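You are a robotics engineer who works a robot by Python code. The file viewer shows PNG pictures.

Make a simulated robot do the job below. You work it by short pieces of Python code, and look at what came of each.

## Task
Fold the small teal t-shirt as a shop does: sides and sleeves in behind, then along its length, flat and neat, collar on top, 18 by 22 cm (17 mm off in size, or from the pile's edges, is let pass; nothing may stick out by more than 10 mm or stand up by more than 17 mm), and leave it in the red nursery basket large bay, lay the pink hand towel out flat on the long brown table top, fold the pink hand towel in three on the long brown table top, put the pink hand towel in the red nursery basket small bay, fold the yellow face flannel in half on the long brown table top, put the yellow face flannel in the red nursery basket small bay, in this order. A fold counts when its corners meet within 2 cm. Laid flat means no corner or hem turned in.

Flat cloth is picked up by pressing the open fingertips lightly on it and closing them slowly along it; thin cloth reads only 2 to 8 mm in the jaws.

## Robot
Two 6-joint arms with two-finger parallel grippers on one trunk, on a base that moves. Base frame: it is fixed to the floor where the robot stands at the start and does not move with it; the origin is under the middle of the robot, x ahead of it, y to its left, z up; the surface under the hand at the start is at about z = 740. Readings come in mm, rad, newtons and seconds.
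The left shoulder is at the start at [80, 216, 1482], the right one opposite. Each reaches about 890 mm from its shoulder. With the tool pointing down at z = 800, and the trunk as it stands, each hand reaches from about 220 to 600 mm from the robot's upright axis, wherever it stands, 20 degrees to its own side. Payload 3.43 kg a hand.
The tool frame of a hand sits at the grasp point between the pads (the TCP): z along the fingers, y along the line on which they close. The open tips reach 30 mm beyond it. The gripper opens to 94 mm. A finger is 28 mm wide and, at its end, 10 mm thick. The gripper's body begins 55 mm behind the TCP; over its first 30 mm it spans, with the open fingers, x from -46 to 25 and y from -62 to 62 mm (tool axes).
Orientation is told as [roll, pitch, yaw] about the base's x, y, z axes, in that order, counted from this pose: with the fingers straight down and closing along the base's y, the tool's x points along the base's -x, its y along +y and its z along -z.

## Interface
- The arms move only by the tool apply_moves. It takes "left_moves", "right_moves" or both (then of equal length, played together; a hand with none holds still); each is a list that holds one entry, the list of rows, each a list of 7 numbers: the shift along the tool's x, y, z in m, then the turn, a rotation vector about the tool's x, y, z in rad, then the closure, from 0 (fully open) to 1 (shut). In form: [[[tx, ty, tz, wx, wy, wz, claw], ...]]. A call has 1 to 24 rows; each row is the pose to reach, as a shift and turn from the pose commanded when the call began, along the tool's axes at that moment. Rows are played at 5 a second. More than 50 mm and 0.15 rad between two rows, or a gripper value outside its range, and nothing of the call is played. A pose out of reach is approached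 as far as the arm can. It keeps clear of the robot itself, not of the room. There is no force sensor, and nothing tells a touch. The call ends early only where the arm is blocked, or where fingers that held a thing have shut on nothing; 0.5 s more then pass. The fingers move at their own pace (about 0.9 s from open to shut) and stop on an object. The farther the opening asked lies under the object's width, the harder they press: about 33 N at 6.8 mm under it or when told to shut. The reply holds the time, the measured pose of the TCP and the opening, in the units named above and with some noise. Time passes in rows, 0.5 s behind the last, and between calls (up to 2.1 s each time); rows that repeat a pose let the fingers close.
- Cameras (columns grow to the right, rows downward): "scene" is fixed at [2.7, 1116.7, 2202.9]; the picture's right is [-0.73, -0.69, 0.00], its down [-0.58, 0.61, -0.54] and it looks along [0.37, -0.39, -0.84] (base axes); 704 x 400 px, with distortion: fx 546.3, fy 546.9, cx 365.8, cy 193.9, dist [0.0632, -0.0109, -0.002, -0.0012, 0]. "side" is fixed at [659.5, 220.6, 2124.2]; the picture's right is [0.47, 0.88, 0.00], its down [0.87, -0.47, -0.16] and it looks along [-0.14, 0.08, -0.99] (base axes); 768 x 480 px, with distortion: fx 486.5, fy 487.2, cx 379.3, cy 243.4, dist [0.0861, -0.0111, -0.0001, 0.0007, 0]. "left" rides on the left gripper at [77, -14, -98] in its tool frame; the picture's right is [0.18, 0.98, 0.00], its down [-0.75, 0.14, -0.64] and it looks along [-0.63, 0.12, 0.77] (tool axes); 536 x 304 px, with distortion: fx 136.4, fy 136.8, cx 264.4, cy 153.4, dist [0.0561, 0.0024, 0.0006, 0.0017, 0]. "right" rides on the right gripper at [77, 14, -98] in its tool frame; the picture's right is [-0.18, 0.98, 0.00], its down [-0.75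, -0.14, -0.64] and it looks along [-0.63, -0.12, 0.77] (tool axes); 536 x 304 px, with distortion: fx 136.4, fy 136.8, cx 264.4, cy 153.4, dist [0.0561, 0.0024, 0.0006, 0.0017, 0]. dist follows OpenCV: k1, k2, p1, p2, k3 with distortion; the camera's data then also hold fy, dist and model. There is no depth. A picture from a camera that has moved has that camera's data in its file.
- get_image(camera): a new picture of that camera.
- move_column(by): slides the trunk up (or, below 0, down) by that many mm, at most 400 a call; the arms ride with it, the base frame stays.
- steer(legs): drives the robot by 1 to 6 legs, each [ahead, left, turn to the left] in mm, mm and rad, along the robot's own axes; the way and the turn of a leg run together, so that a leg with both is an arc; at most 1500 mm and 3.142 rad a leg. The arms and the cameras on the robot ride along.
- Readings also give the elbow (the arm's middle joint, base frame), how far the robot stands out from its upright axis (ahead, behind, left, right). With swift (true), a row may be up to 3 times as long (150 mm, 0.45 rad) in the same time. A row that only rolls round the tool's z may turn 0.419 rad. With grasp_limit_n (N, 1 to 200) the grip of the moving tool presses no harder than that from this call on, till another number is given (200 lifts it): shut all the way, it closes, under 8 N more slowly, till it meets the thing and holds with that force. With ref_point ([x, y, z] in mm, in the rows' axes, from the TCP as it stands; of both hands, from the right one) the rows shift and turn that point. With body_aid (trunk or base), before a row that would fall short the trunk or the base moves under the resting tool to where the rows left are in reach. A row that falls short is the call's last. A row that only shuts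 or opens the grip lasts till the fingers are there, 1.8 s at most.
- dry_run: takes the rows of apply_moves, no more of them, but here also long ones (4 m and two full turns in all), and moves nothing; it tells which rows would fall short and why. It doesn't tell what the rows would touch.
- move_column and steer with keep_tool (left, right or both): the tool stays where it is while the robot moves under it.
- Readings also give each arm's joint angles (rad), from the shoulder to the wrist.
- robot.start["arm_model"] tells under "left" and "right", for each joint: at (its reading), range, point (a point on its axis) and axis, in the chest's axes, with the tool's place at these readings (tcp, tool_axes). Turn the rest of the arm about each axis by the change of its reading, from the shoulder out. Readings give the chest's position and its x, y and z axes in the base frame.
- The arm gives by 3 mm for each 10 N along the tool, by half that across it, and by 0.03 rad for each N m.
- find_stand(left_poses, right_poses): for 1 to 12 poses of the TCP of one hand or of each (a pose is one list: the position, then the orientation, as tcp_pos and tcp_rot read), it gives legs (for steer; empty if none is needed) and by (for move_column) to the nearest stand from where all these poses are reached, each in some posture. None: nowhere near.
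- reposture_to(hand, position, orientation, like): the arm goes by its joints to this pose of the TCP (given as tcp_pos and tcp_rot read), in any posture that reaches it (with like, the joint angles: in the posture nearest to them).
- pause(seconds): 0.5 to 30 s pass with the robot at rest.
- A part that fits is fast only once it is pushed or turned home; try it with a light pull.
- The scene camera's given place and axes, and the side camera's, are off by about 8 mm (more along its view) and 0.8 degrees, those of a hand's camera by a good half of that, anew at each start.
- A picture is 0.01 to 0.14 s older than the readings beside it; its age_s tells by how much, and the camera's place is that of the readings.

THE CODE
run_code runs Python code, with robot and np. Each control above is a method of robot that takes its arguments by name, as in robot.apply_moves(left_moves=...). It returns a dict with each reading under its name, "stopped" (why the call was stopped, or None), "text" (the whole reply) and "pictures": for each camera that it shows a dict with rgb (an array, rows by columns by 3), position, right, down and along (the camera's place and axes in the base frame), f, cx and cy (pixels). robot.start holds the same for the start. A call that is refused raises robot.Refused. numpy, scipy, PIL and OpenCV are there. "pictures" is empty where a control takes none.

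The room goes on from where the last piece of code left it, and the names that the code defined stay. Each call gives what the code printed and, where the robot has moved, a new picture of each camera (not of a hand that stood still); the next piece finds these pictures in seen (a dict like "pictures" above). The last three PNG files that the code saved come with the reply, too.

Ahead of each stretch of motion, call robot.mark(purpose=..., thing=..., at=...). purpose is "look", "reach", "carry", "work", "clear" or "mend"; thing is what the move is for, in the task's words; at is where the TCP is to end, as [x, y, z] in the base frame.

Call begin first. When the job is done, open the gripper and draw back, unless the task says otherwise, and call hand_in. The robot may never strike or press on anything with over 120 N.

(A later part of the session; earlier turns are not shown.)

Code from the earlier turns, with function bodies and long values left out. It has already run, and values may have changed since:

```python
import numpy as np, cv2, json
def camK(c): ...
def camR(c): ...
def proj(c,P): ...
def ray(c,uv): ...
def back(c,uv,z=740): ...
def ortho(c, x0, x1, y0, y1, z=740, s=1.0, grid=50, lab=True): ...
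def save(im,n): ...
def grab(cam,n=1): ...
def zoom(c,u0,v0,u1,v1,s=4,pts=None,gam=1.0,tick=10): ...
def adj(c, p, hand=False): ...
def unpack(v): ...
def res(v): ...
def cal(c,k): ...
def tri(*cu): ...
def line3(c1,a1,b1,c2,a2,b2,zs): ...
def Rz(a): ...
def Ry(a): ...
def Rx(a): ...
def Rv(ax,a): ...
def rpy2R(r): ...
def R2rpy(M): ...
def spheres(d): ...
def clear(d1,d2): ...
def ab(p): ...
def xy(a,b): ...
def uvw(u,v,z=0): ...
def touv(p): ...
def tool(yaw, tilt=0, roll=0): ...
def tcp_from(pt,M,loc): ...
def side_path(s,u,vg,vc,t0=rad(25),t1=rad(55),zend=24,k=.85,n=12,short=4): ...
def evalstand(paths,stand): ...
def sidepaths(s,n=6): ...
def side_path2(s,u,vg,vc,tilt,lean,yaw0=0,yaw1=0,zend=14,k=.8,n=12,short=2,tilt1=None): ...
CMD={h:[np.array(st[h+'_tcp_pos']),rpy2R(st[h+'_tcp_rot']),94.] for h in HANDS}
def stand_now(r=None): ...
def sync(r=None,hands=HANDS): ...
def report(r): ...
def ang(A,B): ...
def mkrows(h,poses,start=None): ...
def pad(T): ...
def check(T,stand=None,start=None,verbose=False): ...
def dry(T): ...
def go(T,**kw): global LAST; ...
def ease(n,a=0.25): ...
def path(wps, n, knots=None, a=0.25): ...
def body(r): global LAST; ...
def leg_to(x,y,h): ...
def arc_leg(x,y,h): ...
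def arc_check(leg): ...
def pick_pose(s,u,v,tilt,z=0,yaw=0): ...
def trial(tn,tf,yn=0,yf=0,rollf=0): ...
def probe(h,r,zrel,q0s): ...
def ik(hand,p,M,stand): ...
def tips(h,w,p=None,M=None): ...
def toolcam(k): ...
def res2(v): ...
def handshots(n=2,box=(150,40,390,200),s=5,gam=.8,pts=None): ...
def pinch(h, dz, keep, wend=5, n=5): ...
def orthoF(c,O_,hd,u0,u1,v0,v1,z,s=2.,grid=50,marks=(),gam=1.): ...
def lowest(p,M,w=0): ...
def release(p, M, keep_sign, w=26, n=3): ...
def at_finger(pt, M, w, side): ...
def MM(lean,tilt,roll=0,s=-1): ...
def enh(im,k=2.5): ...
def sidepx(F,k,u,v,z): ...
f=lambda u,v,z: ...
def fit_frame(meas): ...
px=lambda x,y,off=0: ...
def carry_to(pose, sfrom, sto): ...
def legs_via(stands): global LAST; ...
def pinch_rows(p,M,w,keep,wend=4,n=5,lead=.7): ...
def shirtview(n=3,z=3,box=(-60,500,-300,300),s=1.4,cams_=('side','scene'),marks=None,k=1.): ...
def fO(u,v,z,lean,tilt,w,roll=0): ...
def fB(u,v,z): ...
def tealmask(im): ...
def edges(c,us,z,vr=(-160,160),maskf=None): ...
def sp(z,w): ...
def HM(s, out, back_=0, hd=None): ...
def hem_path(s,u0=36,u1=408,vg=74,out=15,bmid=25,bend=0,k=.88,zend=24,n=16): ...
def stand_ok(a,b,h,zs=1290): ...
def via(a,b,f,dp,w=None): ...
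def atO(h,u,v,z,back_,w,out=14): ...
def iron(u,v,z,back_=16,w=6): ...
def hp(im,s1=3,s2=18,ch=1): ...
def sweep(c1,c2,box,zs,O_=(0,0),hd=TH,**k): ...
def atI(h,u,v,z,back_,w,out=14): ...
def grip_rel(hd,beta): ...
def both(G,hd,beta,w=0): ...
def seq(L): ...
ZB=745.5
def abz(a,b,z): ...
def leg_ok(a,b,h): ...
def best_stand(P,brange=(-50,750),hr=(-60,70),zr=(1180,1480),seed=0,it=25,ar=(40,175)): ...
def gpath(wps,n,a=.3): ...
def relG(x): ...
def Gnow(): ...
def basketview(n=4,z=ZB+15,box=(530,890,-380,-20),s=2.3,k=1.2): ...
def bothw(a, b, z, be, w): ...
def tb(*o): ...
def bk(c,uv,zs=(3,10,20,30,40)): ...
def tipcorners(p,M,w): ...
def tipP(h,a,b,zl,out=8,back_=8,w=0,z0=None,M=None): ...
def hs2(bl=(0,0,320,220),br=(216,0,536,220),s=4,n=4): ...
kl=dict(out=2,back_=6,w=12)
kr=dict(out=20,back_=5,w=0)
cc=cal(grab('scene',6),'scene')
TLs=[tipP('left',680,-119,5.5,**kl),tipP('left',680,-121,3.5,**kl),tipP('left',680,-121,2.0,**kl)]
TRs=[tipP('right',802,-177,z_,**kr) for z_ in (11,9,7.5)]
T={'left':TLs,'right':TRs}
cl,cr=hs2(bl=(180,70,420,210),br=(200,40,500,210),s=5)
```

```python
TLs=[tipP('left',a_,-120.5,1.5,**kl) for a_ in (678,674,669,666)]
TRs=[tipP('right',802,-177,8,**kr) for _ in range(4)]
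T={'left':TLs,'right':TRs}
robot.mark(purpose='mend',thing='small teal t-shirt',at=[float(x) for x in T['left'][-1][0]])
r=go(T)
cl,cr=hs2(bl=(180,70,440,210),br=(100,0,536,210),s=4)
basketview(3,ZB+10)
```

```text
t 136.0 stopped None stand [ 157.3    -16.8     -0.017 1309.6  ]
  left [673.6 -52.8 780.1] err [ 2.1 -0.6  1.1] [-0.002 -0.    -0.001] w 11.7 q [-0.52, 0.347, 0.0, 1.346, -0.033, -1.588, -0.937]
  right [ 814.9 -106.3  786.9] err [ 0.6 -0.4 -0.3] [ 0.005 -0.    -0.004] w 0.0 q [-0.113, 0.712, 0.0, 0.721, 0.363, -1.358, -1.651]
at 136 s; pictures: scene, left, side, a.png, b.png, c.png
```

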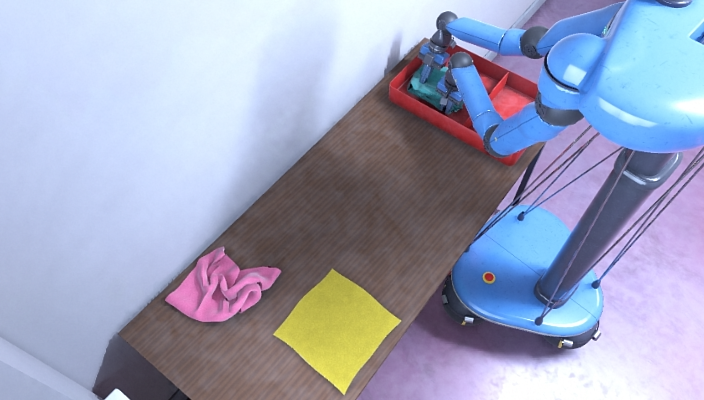

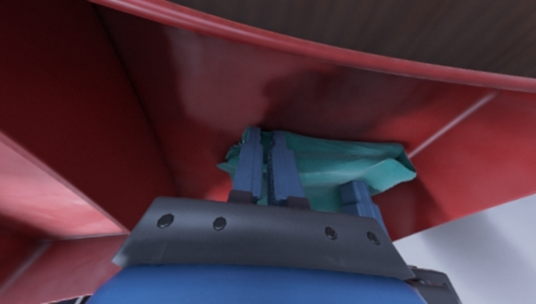

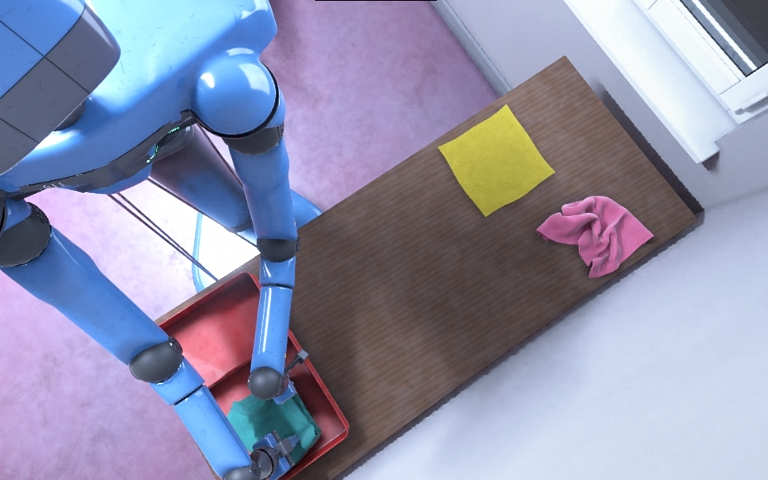

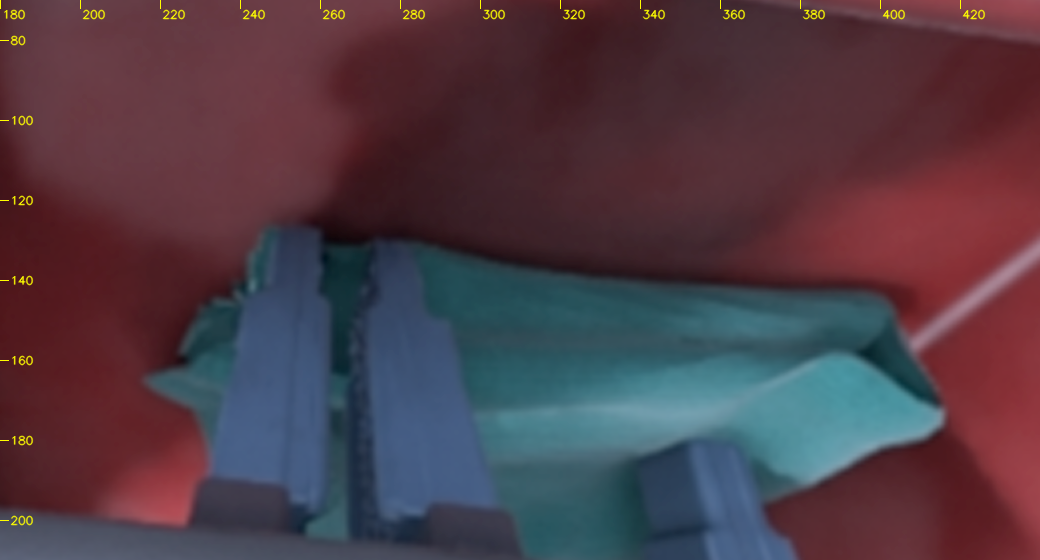

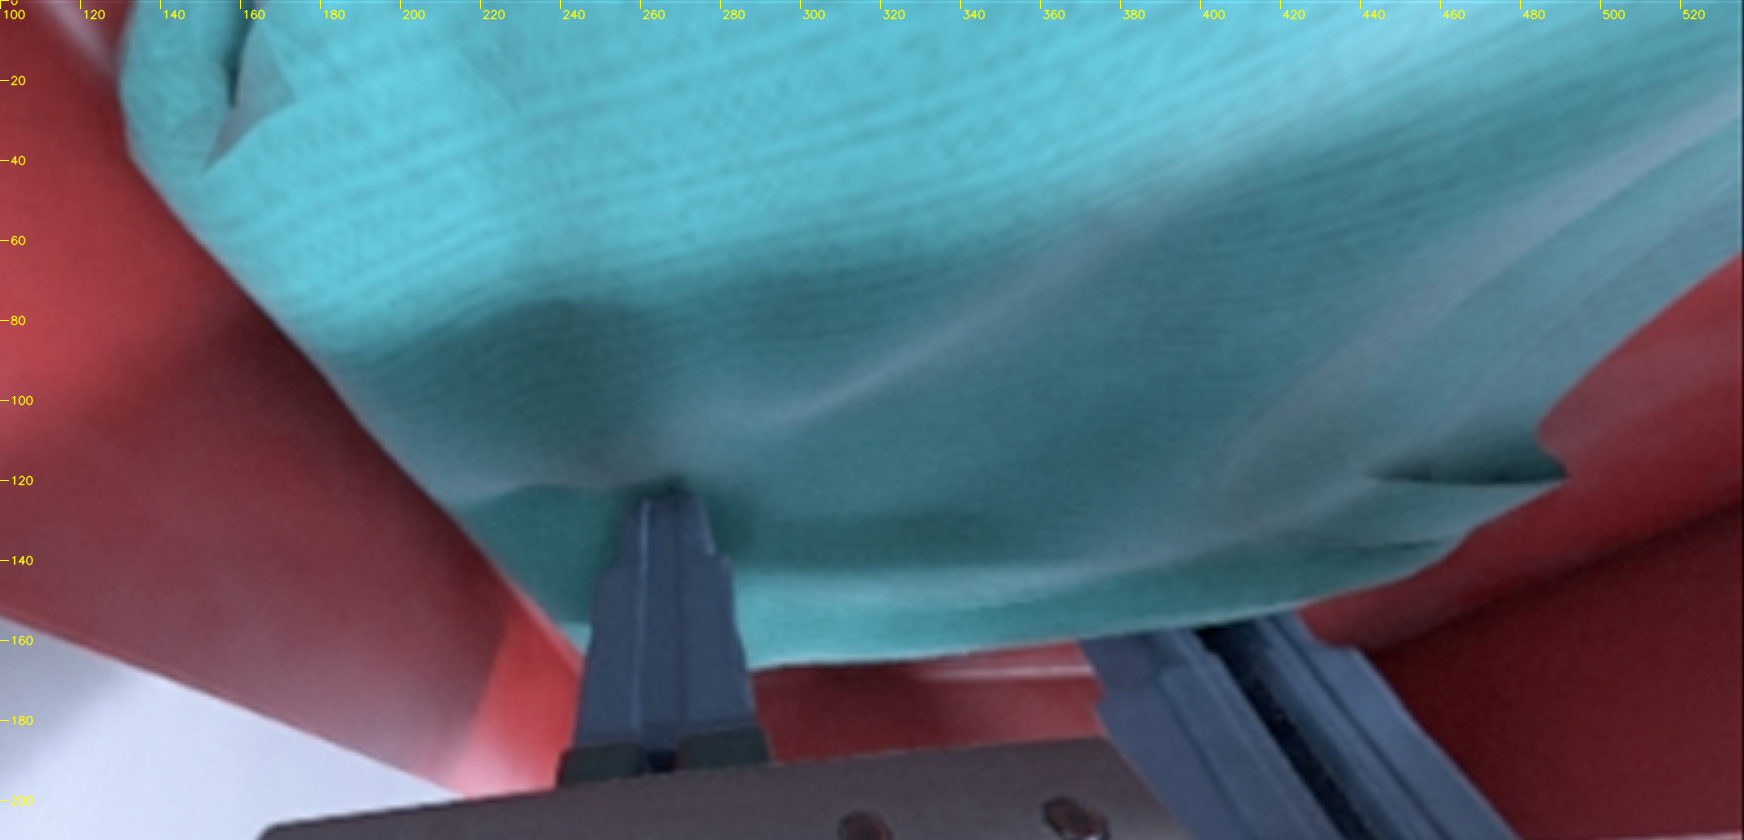

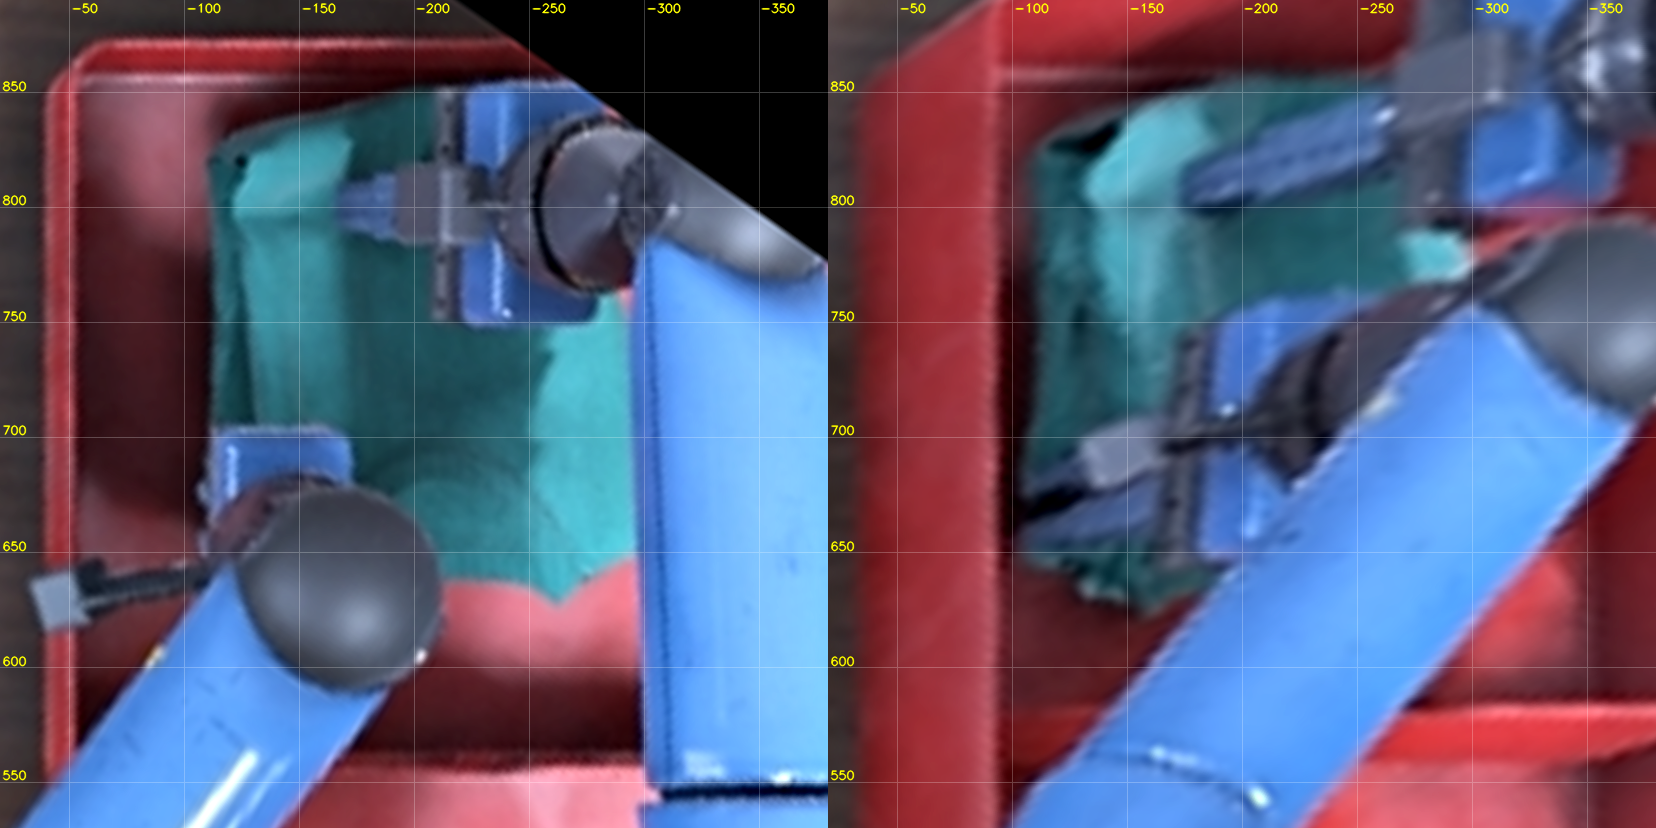

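```python
kr2=dict(out=14,back_=4,w=0); kl2=dict(out=2,back_=10,w=12)
TRs=path([tuple(CMD['right']),tipP('right',802,-176,30,**kr),tipP('right',797,-150,42,out=17,back_=4),tipP('right',792,-133,32,**kr2),tipP('right',792,-132,11,**kr2)],7)
TLs=[tipP('left',666,-120.5,1.5,out=2,back_=6+4*min(1,(i+1)/4),w=12) for i in range(7)]
T={'left':TLs,'right':TRs}
check(T,verbose=True); dry(T)
```

```text
0 [-0.53  0.33  1.36 -0.05 -1.58 -0.93] 0.43 [-0.12  0.7   0.78  0.35 -1.4  -1.64] 0.12 29
1 [-0.53  0.32  1.38 -0.06 -1.57 -0.93] 0.44 [-0.12  0.69  0.84  0.35 -1.45 -1.61] 0.17 31
2 [-0.54  0.31  1.39 -0.07 -1.56 -0.92] 0.45 [-0.15  0.68  0.88  0.32 -1.48 -1.57] 0.2 24
3 [-0.54  0.3   1.4  -0.08 -1.55 -0.92] 0.44 [-0.19  0.68  0.91  0.28 -1.49 -1.52] 0.21 14
4 [-0.54  0.3   1.4  -0.08 -1.55 -0.92] 0.44 [-0.23  0.67  0.9   0.24 -1.47 -1.48] 0.21 0
5 [-0.54  0.3   1.4  -0.08 -1.55 -0.92] 0.44 [-0.24  0.68  0.84  0.24 -1.43 -1.48] 0.17 -4
6 [-0.54  0.3   1.4  -0.08 -1.55 -0.92] 0.44 [-0.24  0.69  0.8   0.24 -1.39 -1.49] 0.14 -5
rows 7 margin {'left': 0.43, 'right': 0.12} clear -5 step 17.2 0.038
every row is in reach
at 136 s; pictures: scene, side
```

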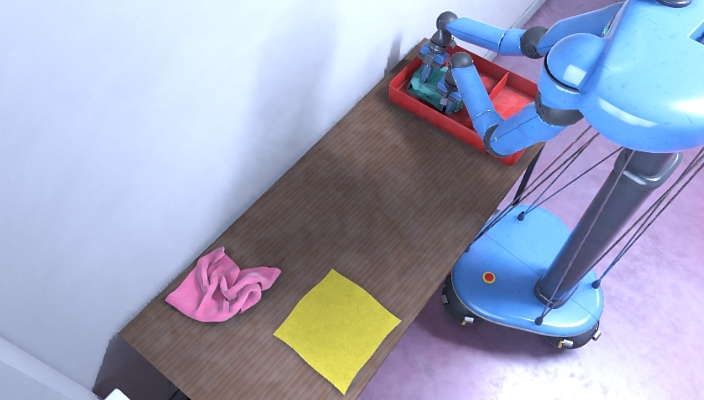

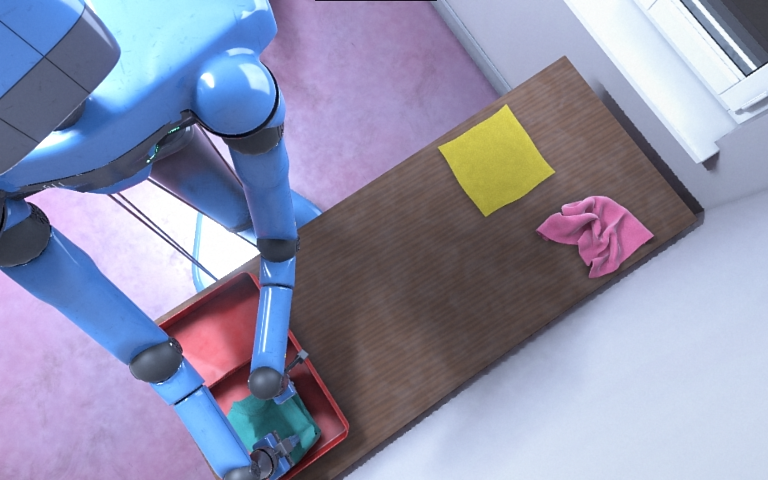

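```python
from scipy.spatial import cKDTree
def bodypts(p,M):
    xs=np.linspace(-46,25,8); ys=np.linspace(-62,62,13); zs=np.linspace(-125,-55,7)
    g=np.array(np.meshgrid(xs,ys,zs)).reshape(3,-1).T
    return p+g@M.T
def gap(l,r): return round(float(cKDTree(bodypts(l[0],l[1])).query(bodypts(r[0],r[1]))[0].min()))
for lo,lb,ro,rb,rbb,ra in [(2,10,14,4,-132,792),(8,14,24,4,-128,794),(10,14,28,4,-126,796),(12,12,30,5,-126,796),(10,15,20,2,-130,796)]:
    l=tipP('left',666,-120.5,1.5,out=lo,back_=lb,w=12); r_=tipP('right',ra,rbb,11,out=ro,back_=rb)
    r2=tipP('right',ra+20,rbb,11,out=ro,back_=rb+2)
    print(lo,lb,ro,rb,gap(l,r_)); check({'left':[l,l],'right':[r_,r2]})
```

```text
2 10 14 4 12
rows 2 margin {'left': 0.44, 'right': 0.06} clear -5 step 49.0 0.106
8 14 24 4 21
rows 2 margin {'left': 0.46, 'right': 0.03} clear 15 step 47.7 0.174
10 14 28 4 23
rows 2 margin {'left': 0.48, 'right': -0.01} clear 22 step 47.6 0.197
12 12 30 5 18
rows 2 margin {'left': 0.51, 'right': -0.0} clear 22 step 46.7 0.203
10 15 20 2 27
rows 2 margin {'left': 0.47, 'right': -0.01} clear 21 step 47.3 0.21
at 136 s; pictures: none, as the robot has not moved
```

```python
kr2=dict(out=22,back_=4,w=0); kl2=dict(out=3,back_=15,w=12)
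TRs=path([tuple(CMD['right']),tipP('right',802,-176,30,**kr),tipP('right',799,-148,43,out=21,back_=4),tipP('right',796,-126,32,**kr2),tipP('right',796,-125,10,**kr2)],7)
TLs=[tipP('left',666,-120.5,1.5,out=2+min(1,(i+1)/4),back_=6+9*min(1,(i+1)/4),w=12) for i in range(7)]
T={'left':TLs,'right':TRs}
check(T); print(min(gap(l,r_) for l,r_ in zip(TLs,TRs))); dry(T)
robot.mark(purpose='mend',thing='small teal t-shirt',at=[float(x) for x in T['right'][-1][0]])
r=go(T)
cl,cr=hs2(bl=(180,70,440,210),br=(100,0,536,210),s=4)
basketview(3,ZB+10)
```

```text
rows 7 margin {'left': 0.42, 'right': 0.09} clear 12 step 17.8 0.04
19
every row is in reach
t 138.6 stopped None stand [ 157.1    -16.6     -0.017 1309.6  ]
  left [668.1 -53.  781.7] err [ 1.2 -0.8  0.9] [-0.002  0.002  0.001] w 11.9 q [-0.564, 0.255, 0.0, 1.466, -0.12, -1.485, -0.901]
  right [804.7 -55.9 788.1] err [ 1.  -0.2 -1.1] [ 0.003  0.003 -0.002] w 0.0 q [-0.192, 0.717, 0.0, 0.705, 0.391, -1.344, -1.581]
at 139 s; pictures: scene, right, left, side, a.png, b.png, c.png
```

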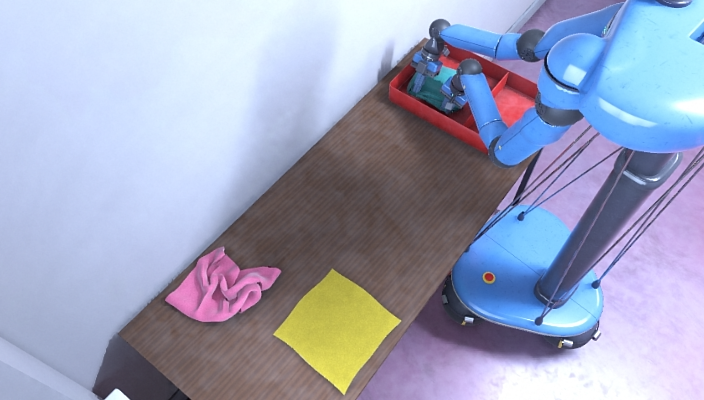

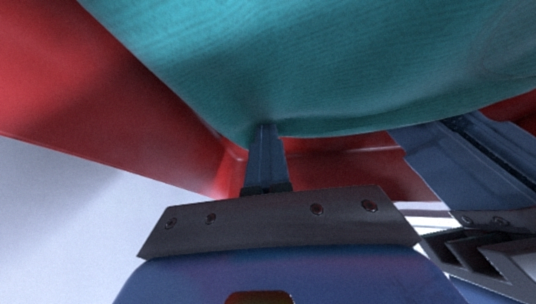

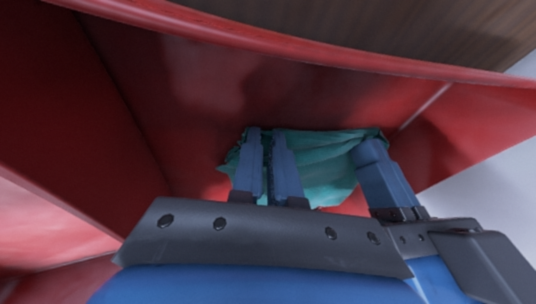

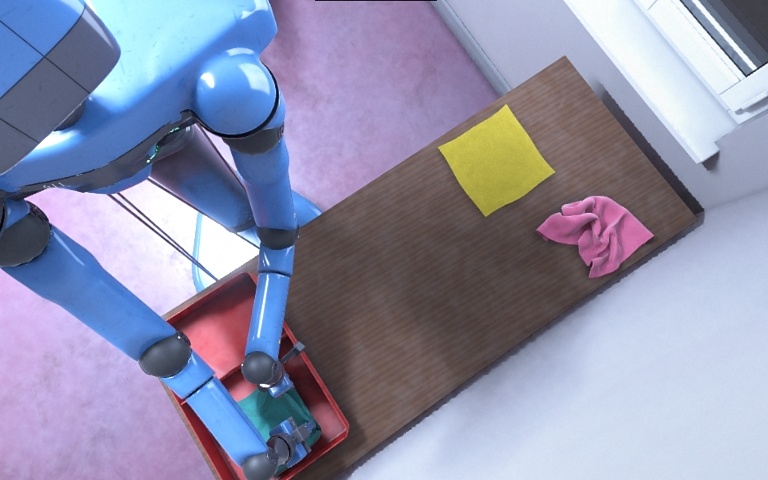

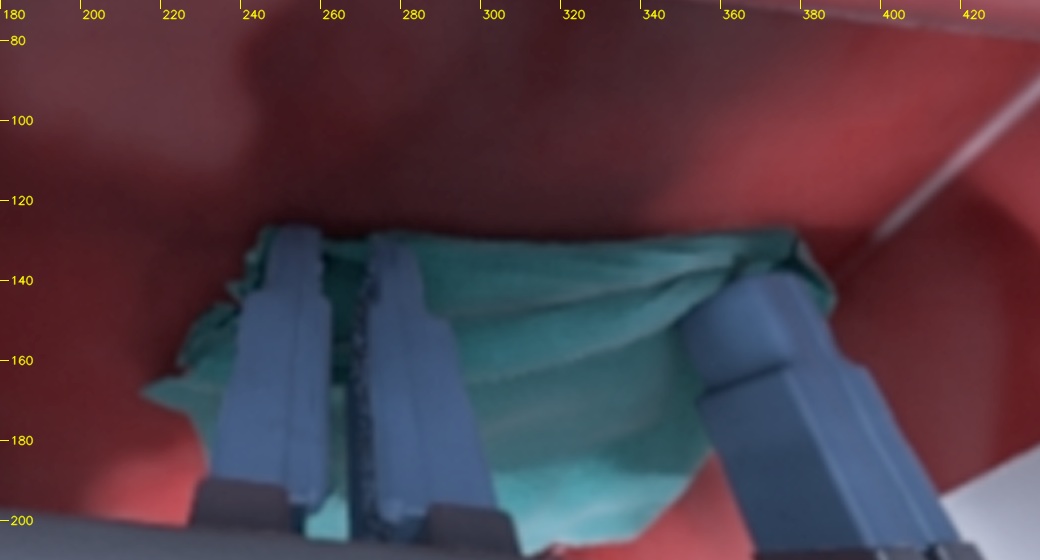

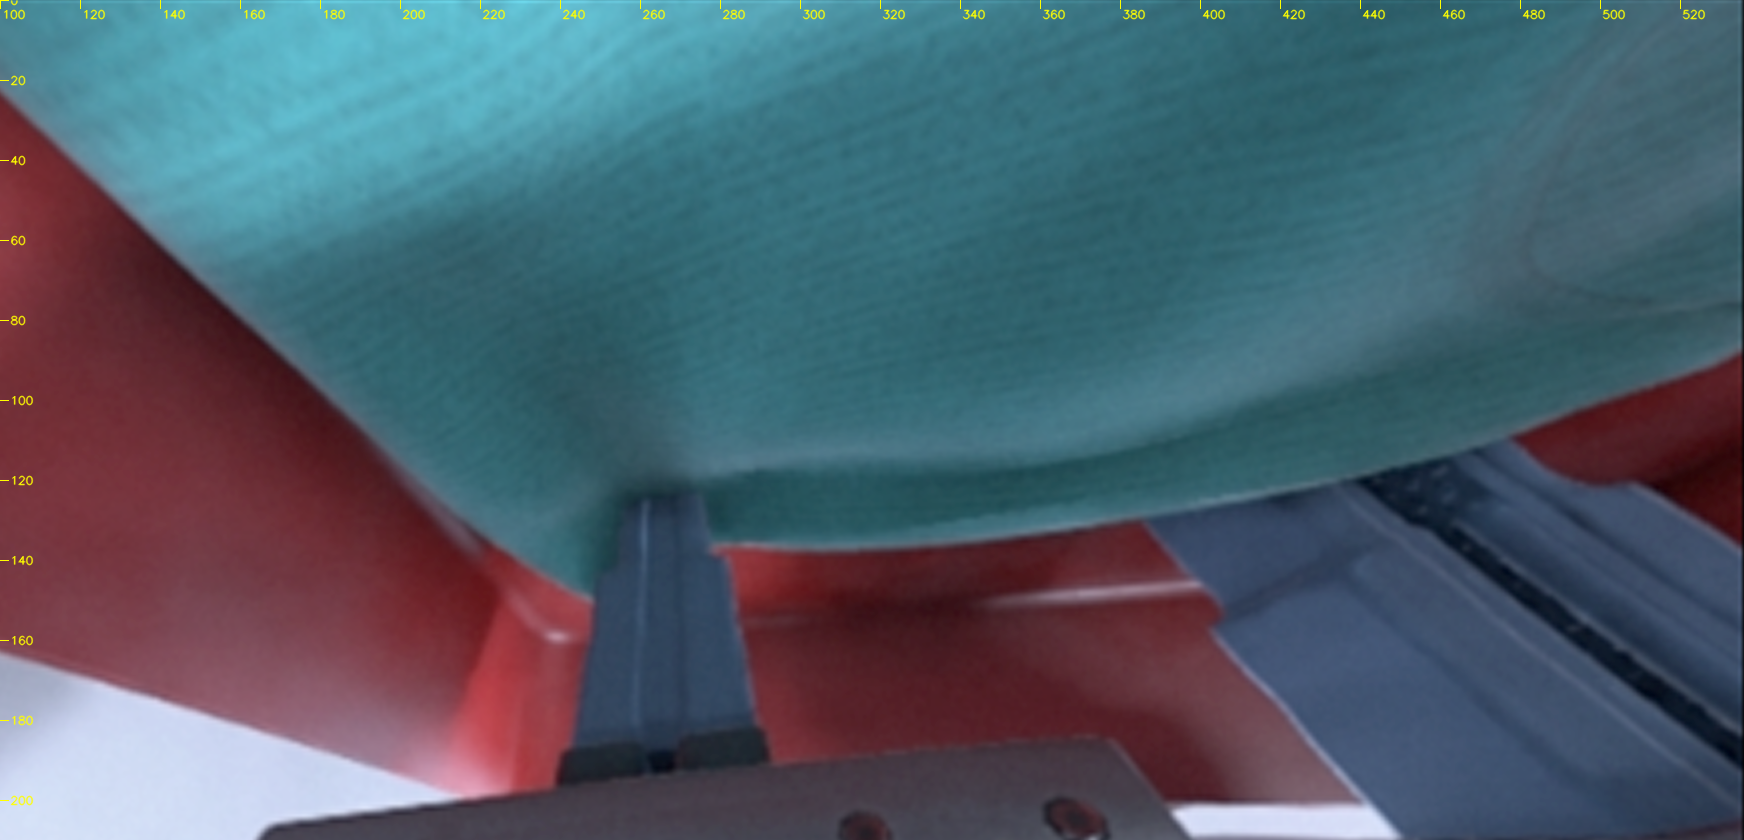

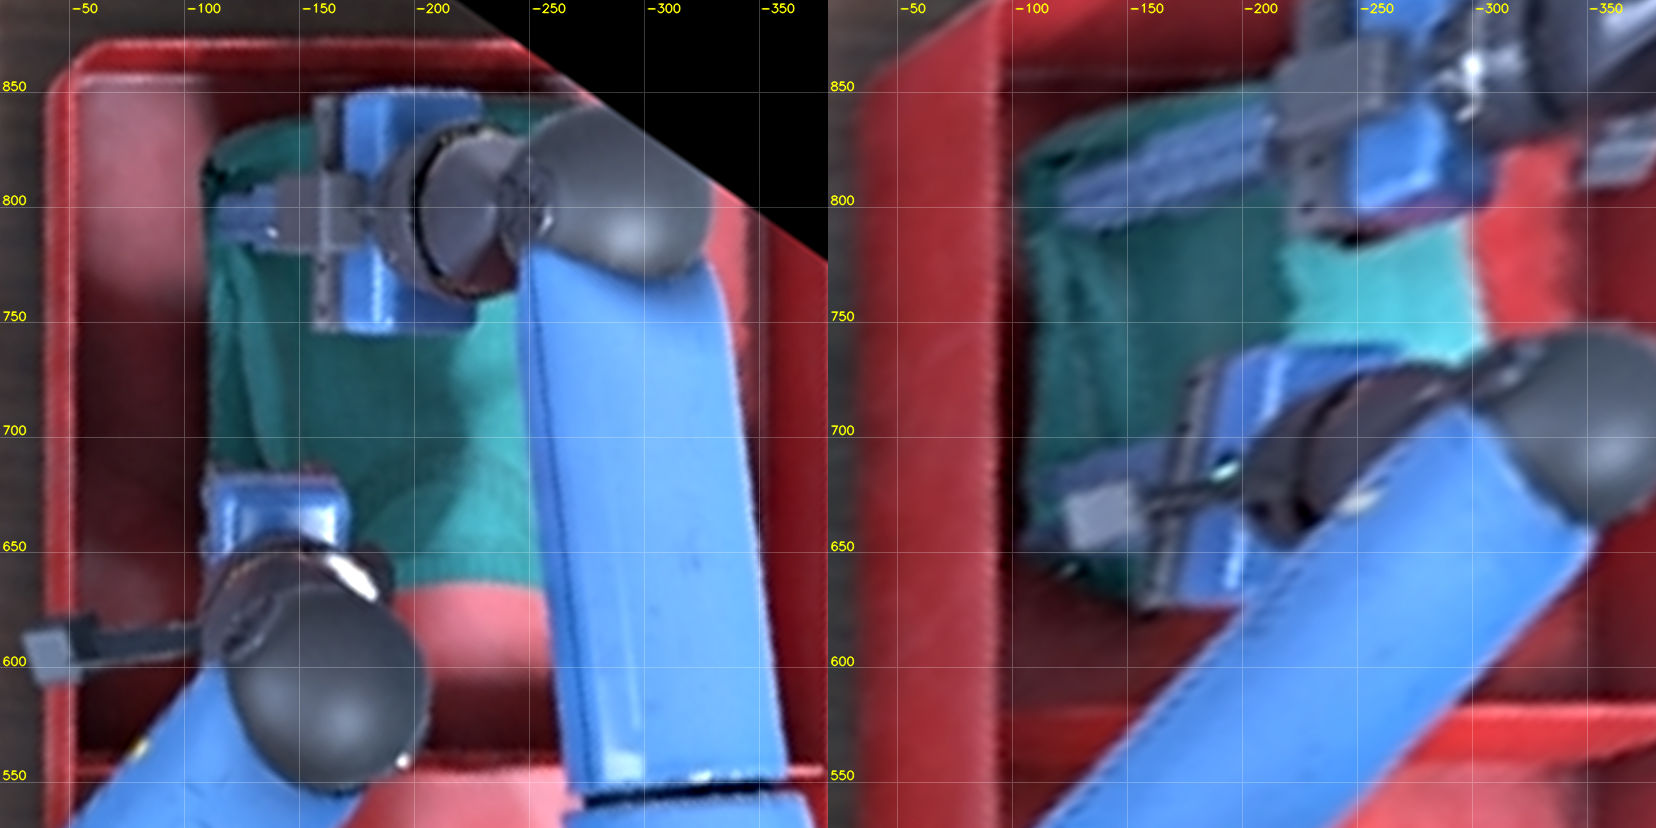

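```python
print('tip before',bk(cl,(215.5,168),(3,8)))
TRs=[tipP('right',a_,-125,z_,out=22,back_=b_) for a_,z_,b_ in ((797,8.5,4),(801,8,5),(805,8,6),(809,8,7),(812,8,7.5))]
TLs=[tipP('left',a_,-120.5,1.5,**kl2) for a_ in (666,665,663.5,662,661)]
T={'left':TLs,'right':TRs}
check(T); dry(T)
robot.mark(purpose='mend',thing='small teal t-shirt',at=[float(x) for x in T['right'][-1][0]])
r=go(T)
cl,cr=hs2(bl=(180,90,440,210),br=(100,0,536,210),s=5)
basketview(3,ZB+10)
```

```text
tip before [(3, ([617, -167],)), (8, ([617, -161],))]
rows 5 margin {'left': 0.41, 'right': 0.07} clear 13 step 3.5 0.017
every row is in reach
t 140.1 stopped None stand [ 156.9    -16.6     -0.017 1309.6  ]
  left [663.1 -53.3 781.5] err [ 1.2 -0.6  0.7] [-0.001  0.     0.001] w 11.6 q [-0.571, 0.244, 0.0, 1.482, -0.124, -1.489, -0.895]
  right [818.7 -55.3 786.4] err [ 0.7 -1.  -1.2] [ 0.002  0.007 -0.001] w 0.0 q [-0.188, 0.742, 0.0, 0.649, 0.398, -1.264, -1.62]
at 140 s; pictures: scene, right, left, side, a.png, c.png
```

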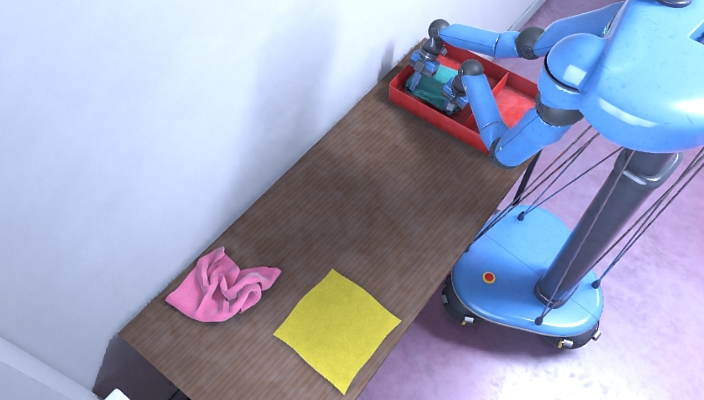

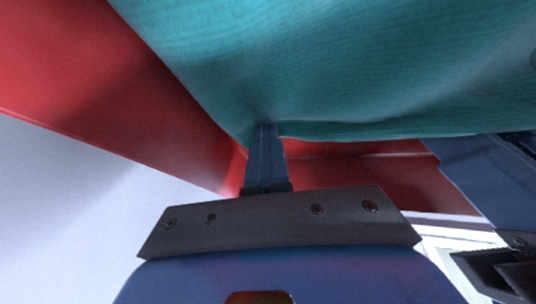

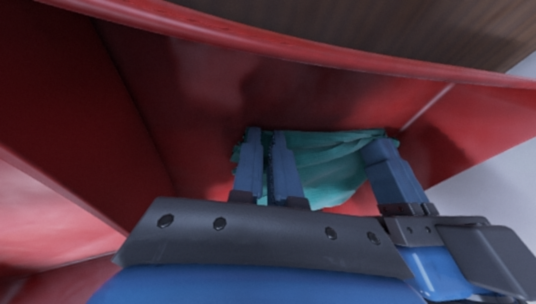

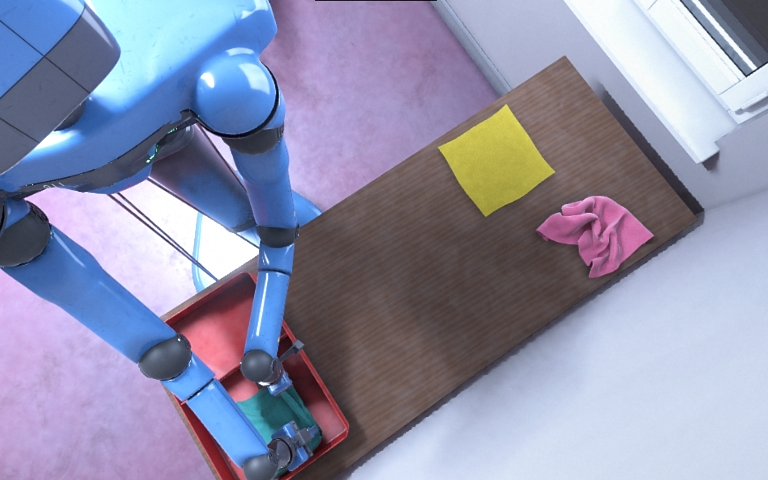

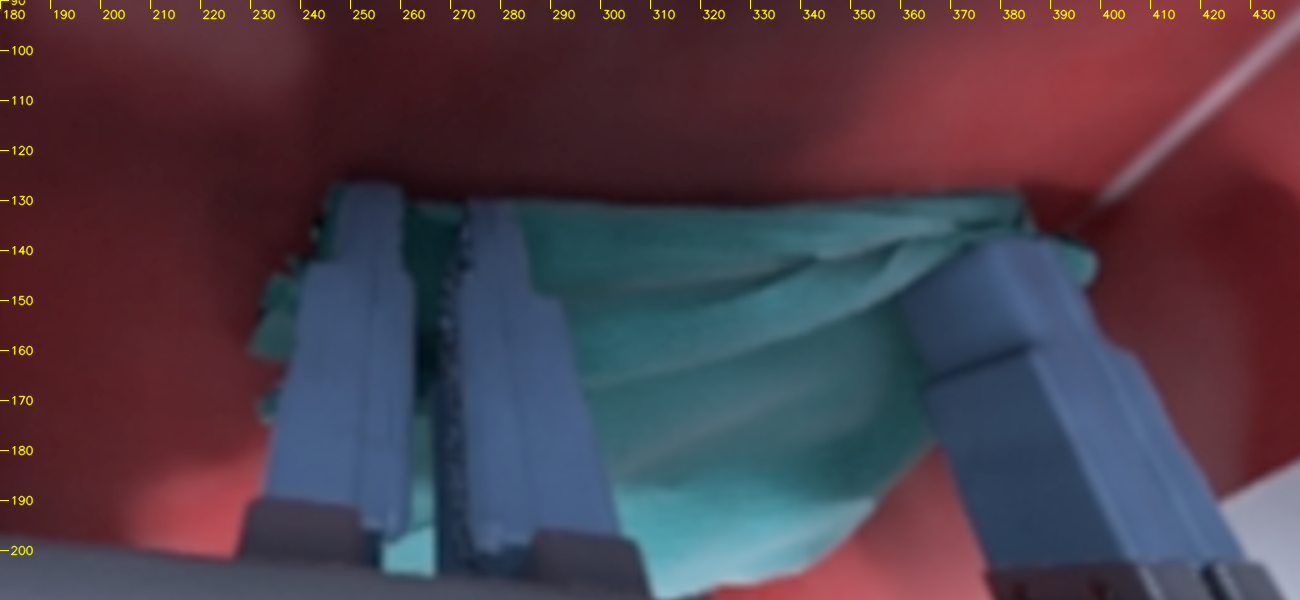

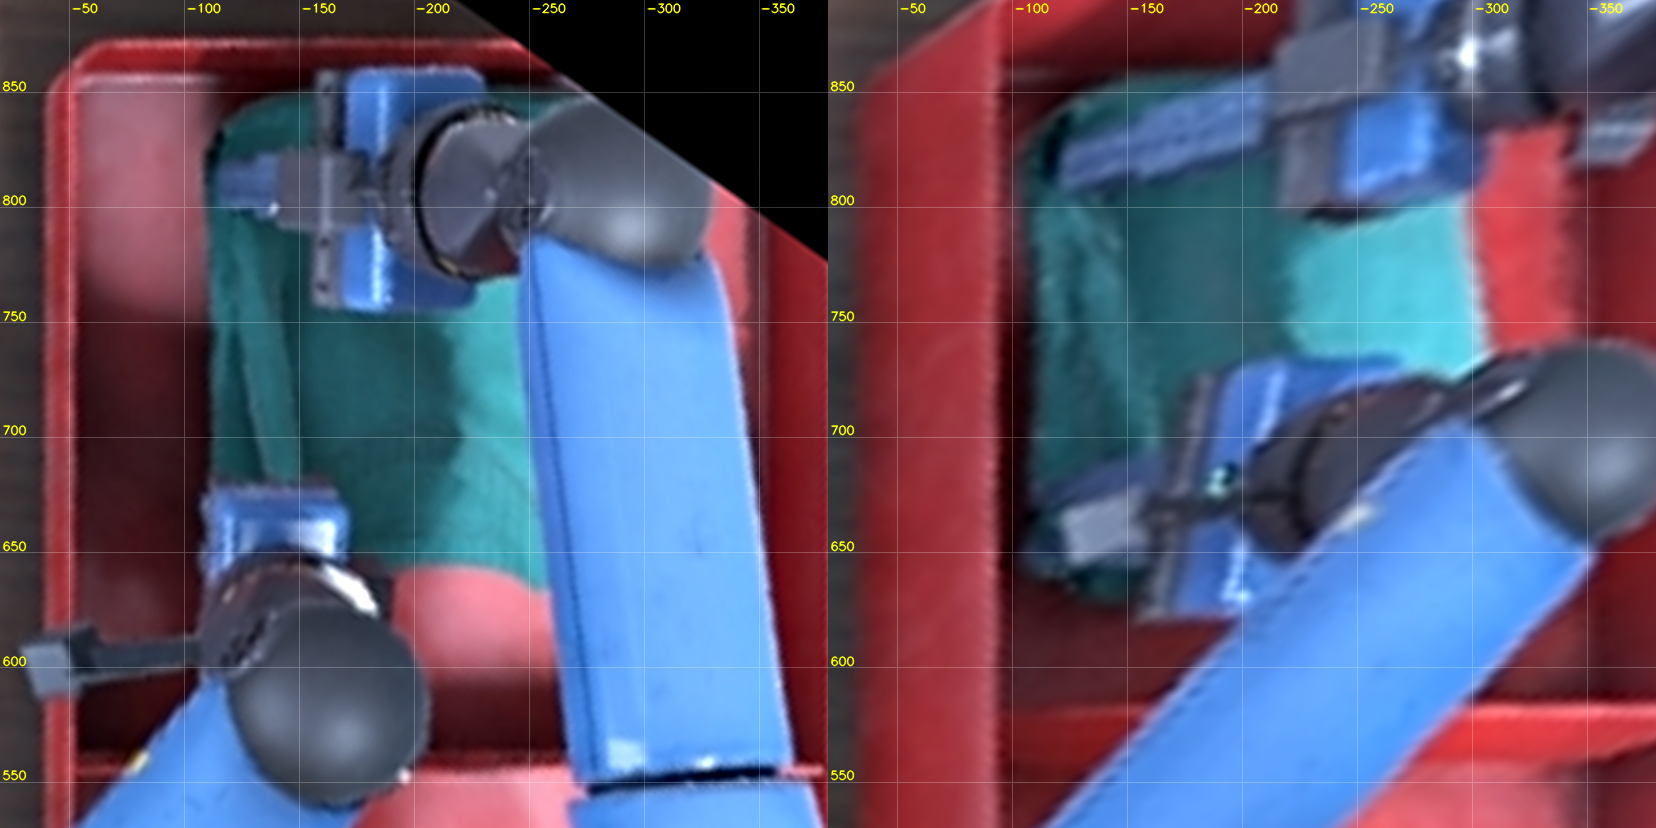

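```python
print('tip',bk(cl,(231.5,171.5),(3,8)),'flap corner',bk(cl,(230,160),(3,8)),'hem',bk(cl,(246,127),(3,)))
TLs=path([tuple(CMD['left']),tipP('left',661,-116,25,**kl2),tipP('left',680,-92,65,out=8,back_=12,w=8),tipP('left',720,-55,112,out=14,back_=10,w=0)],8)
TRs=path([tuple(CMD['right']),tipP('right',813,-126,32,out=22,back_=7.5),tipP('right',800,-195,70,out=18,back_=8),tipP('right',755,-285,95,out=12,back_=8)],8)
T={'left':TLs,'right':TRs}
check(T); print(min(gap(l,r_) for l,r_ in zip(TLs,TRs))); dry(T)
robot.mark(purpose='mend',thing='small teal t-shirt',at=[float(x) for x in T['right'][-1][0]])
r=go(T)
cl,cr=hs2(bl=(130,60,360,200),br=(190,10,470,190),s=6,n=6)
basketview(4,ZB+10)
```

```text
tip [(3, ([630, -175],)), (8, ([630, -169],))] flap corner [(3, ([628, -154],)), (8, ([628, -149],))] hem [(3, ([642, -110],))]
rows 8 margin {'left': 0.23, 'right': 0.11} clear 28 step 33.1 0.042
24
every row is in reach
t 142.3 stopped None stand [ 157.6    -16.6     -0.017 1309.6  ]
  left [717.1  24.1 890.5] err [ 1.  -0.3 -0.7] [ 0.001  0.005 -0.003] w 0.0 q [-0.267, 0.337, 0.0, 1.691, 0.168, -1.778, -1.155]
  right [ 777.4 -215.1  872.4] err [ 1.  -0.8 -1.4] [0.003 0.    0.002] w 0.0 q [0.035, 0.503, 0.0, 1.377, 0.236, -1.768, -1.681]
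at 142 s; pictures: scene, right, left, side, a.png, b.png, c.png
```

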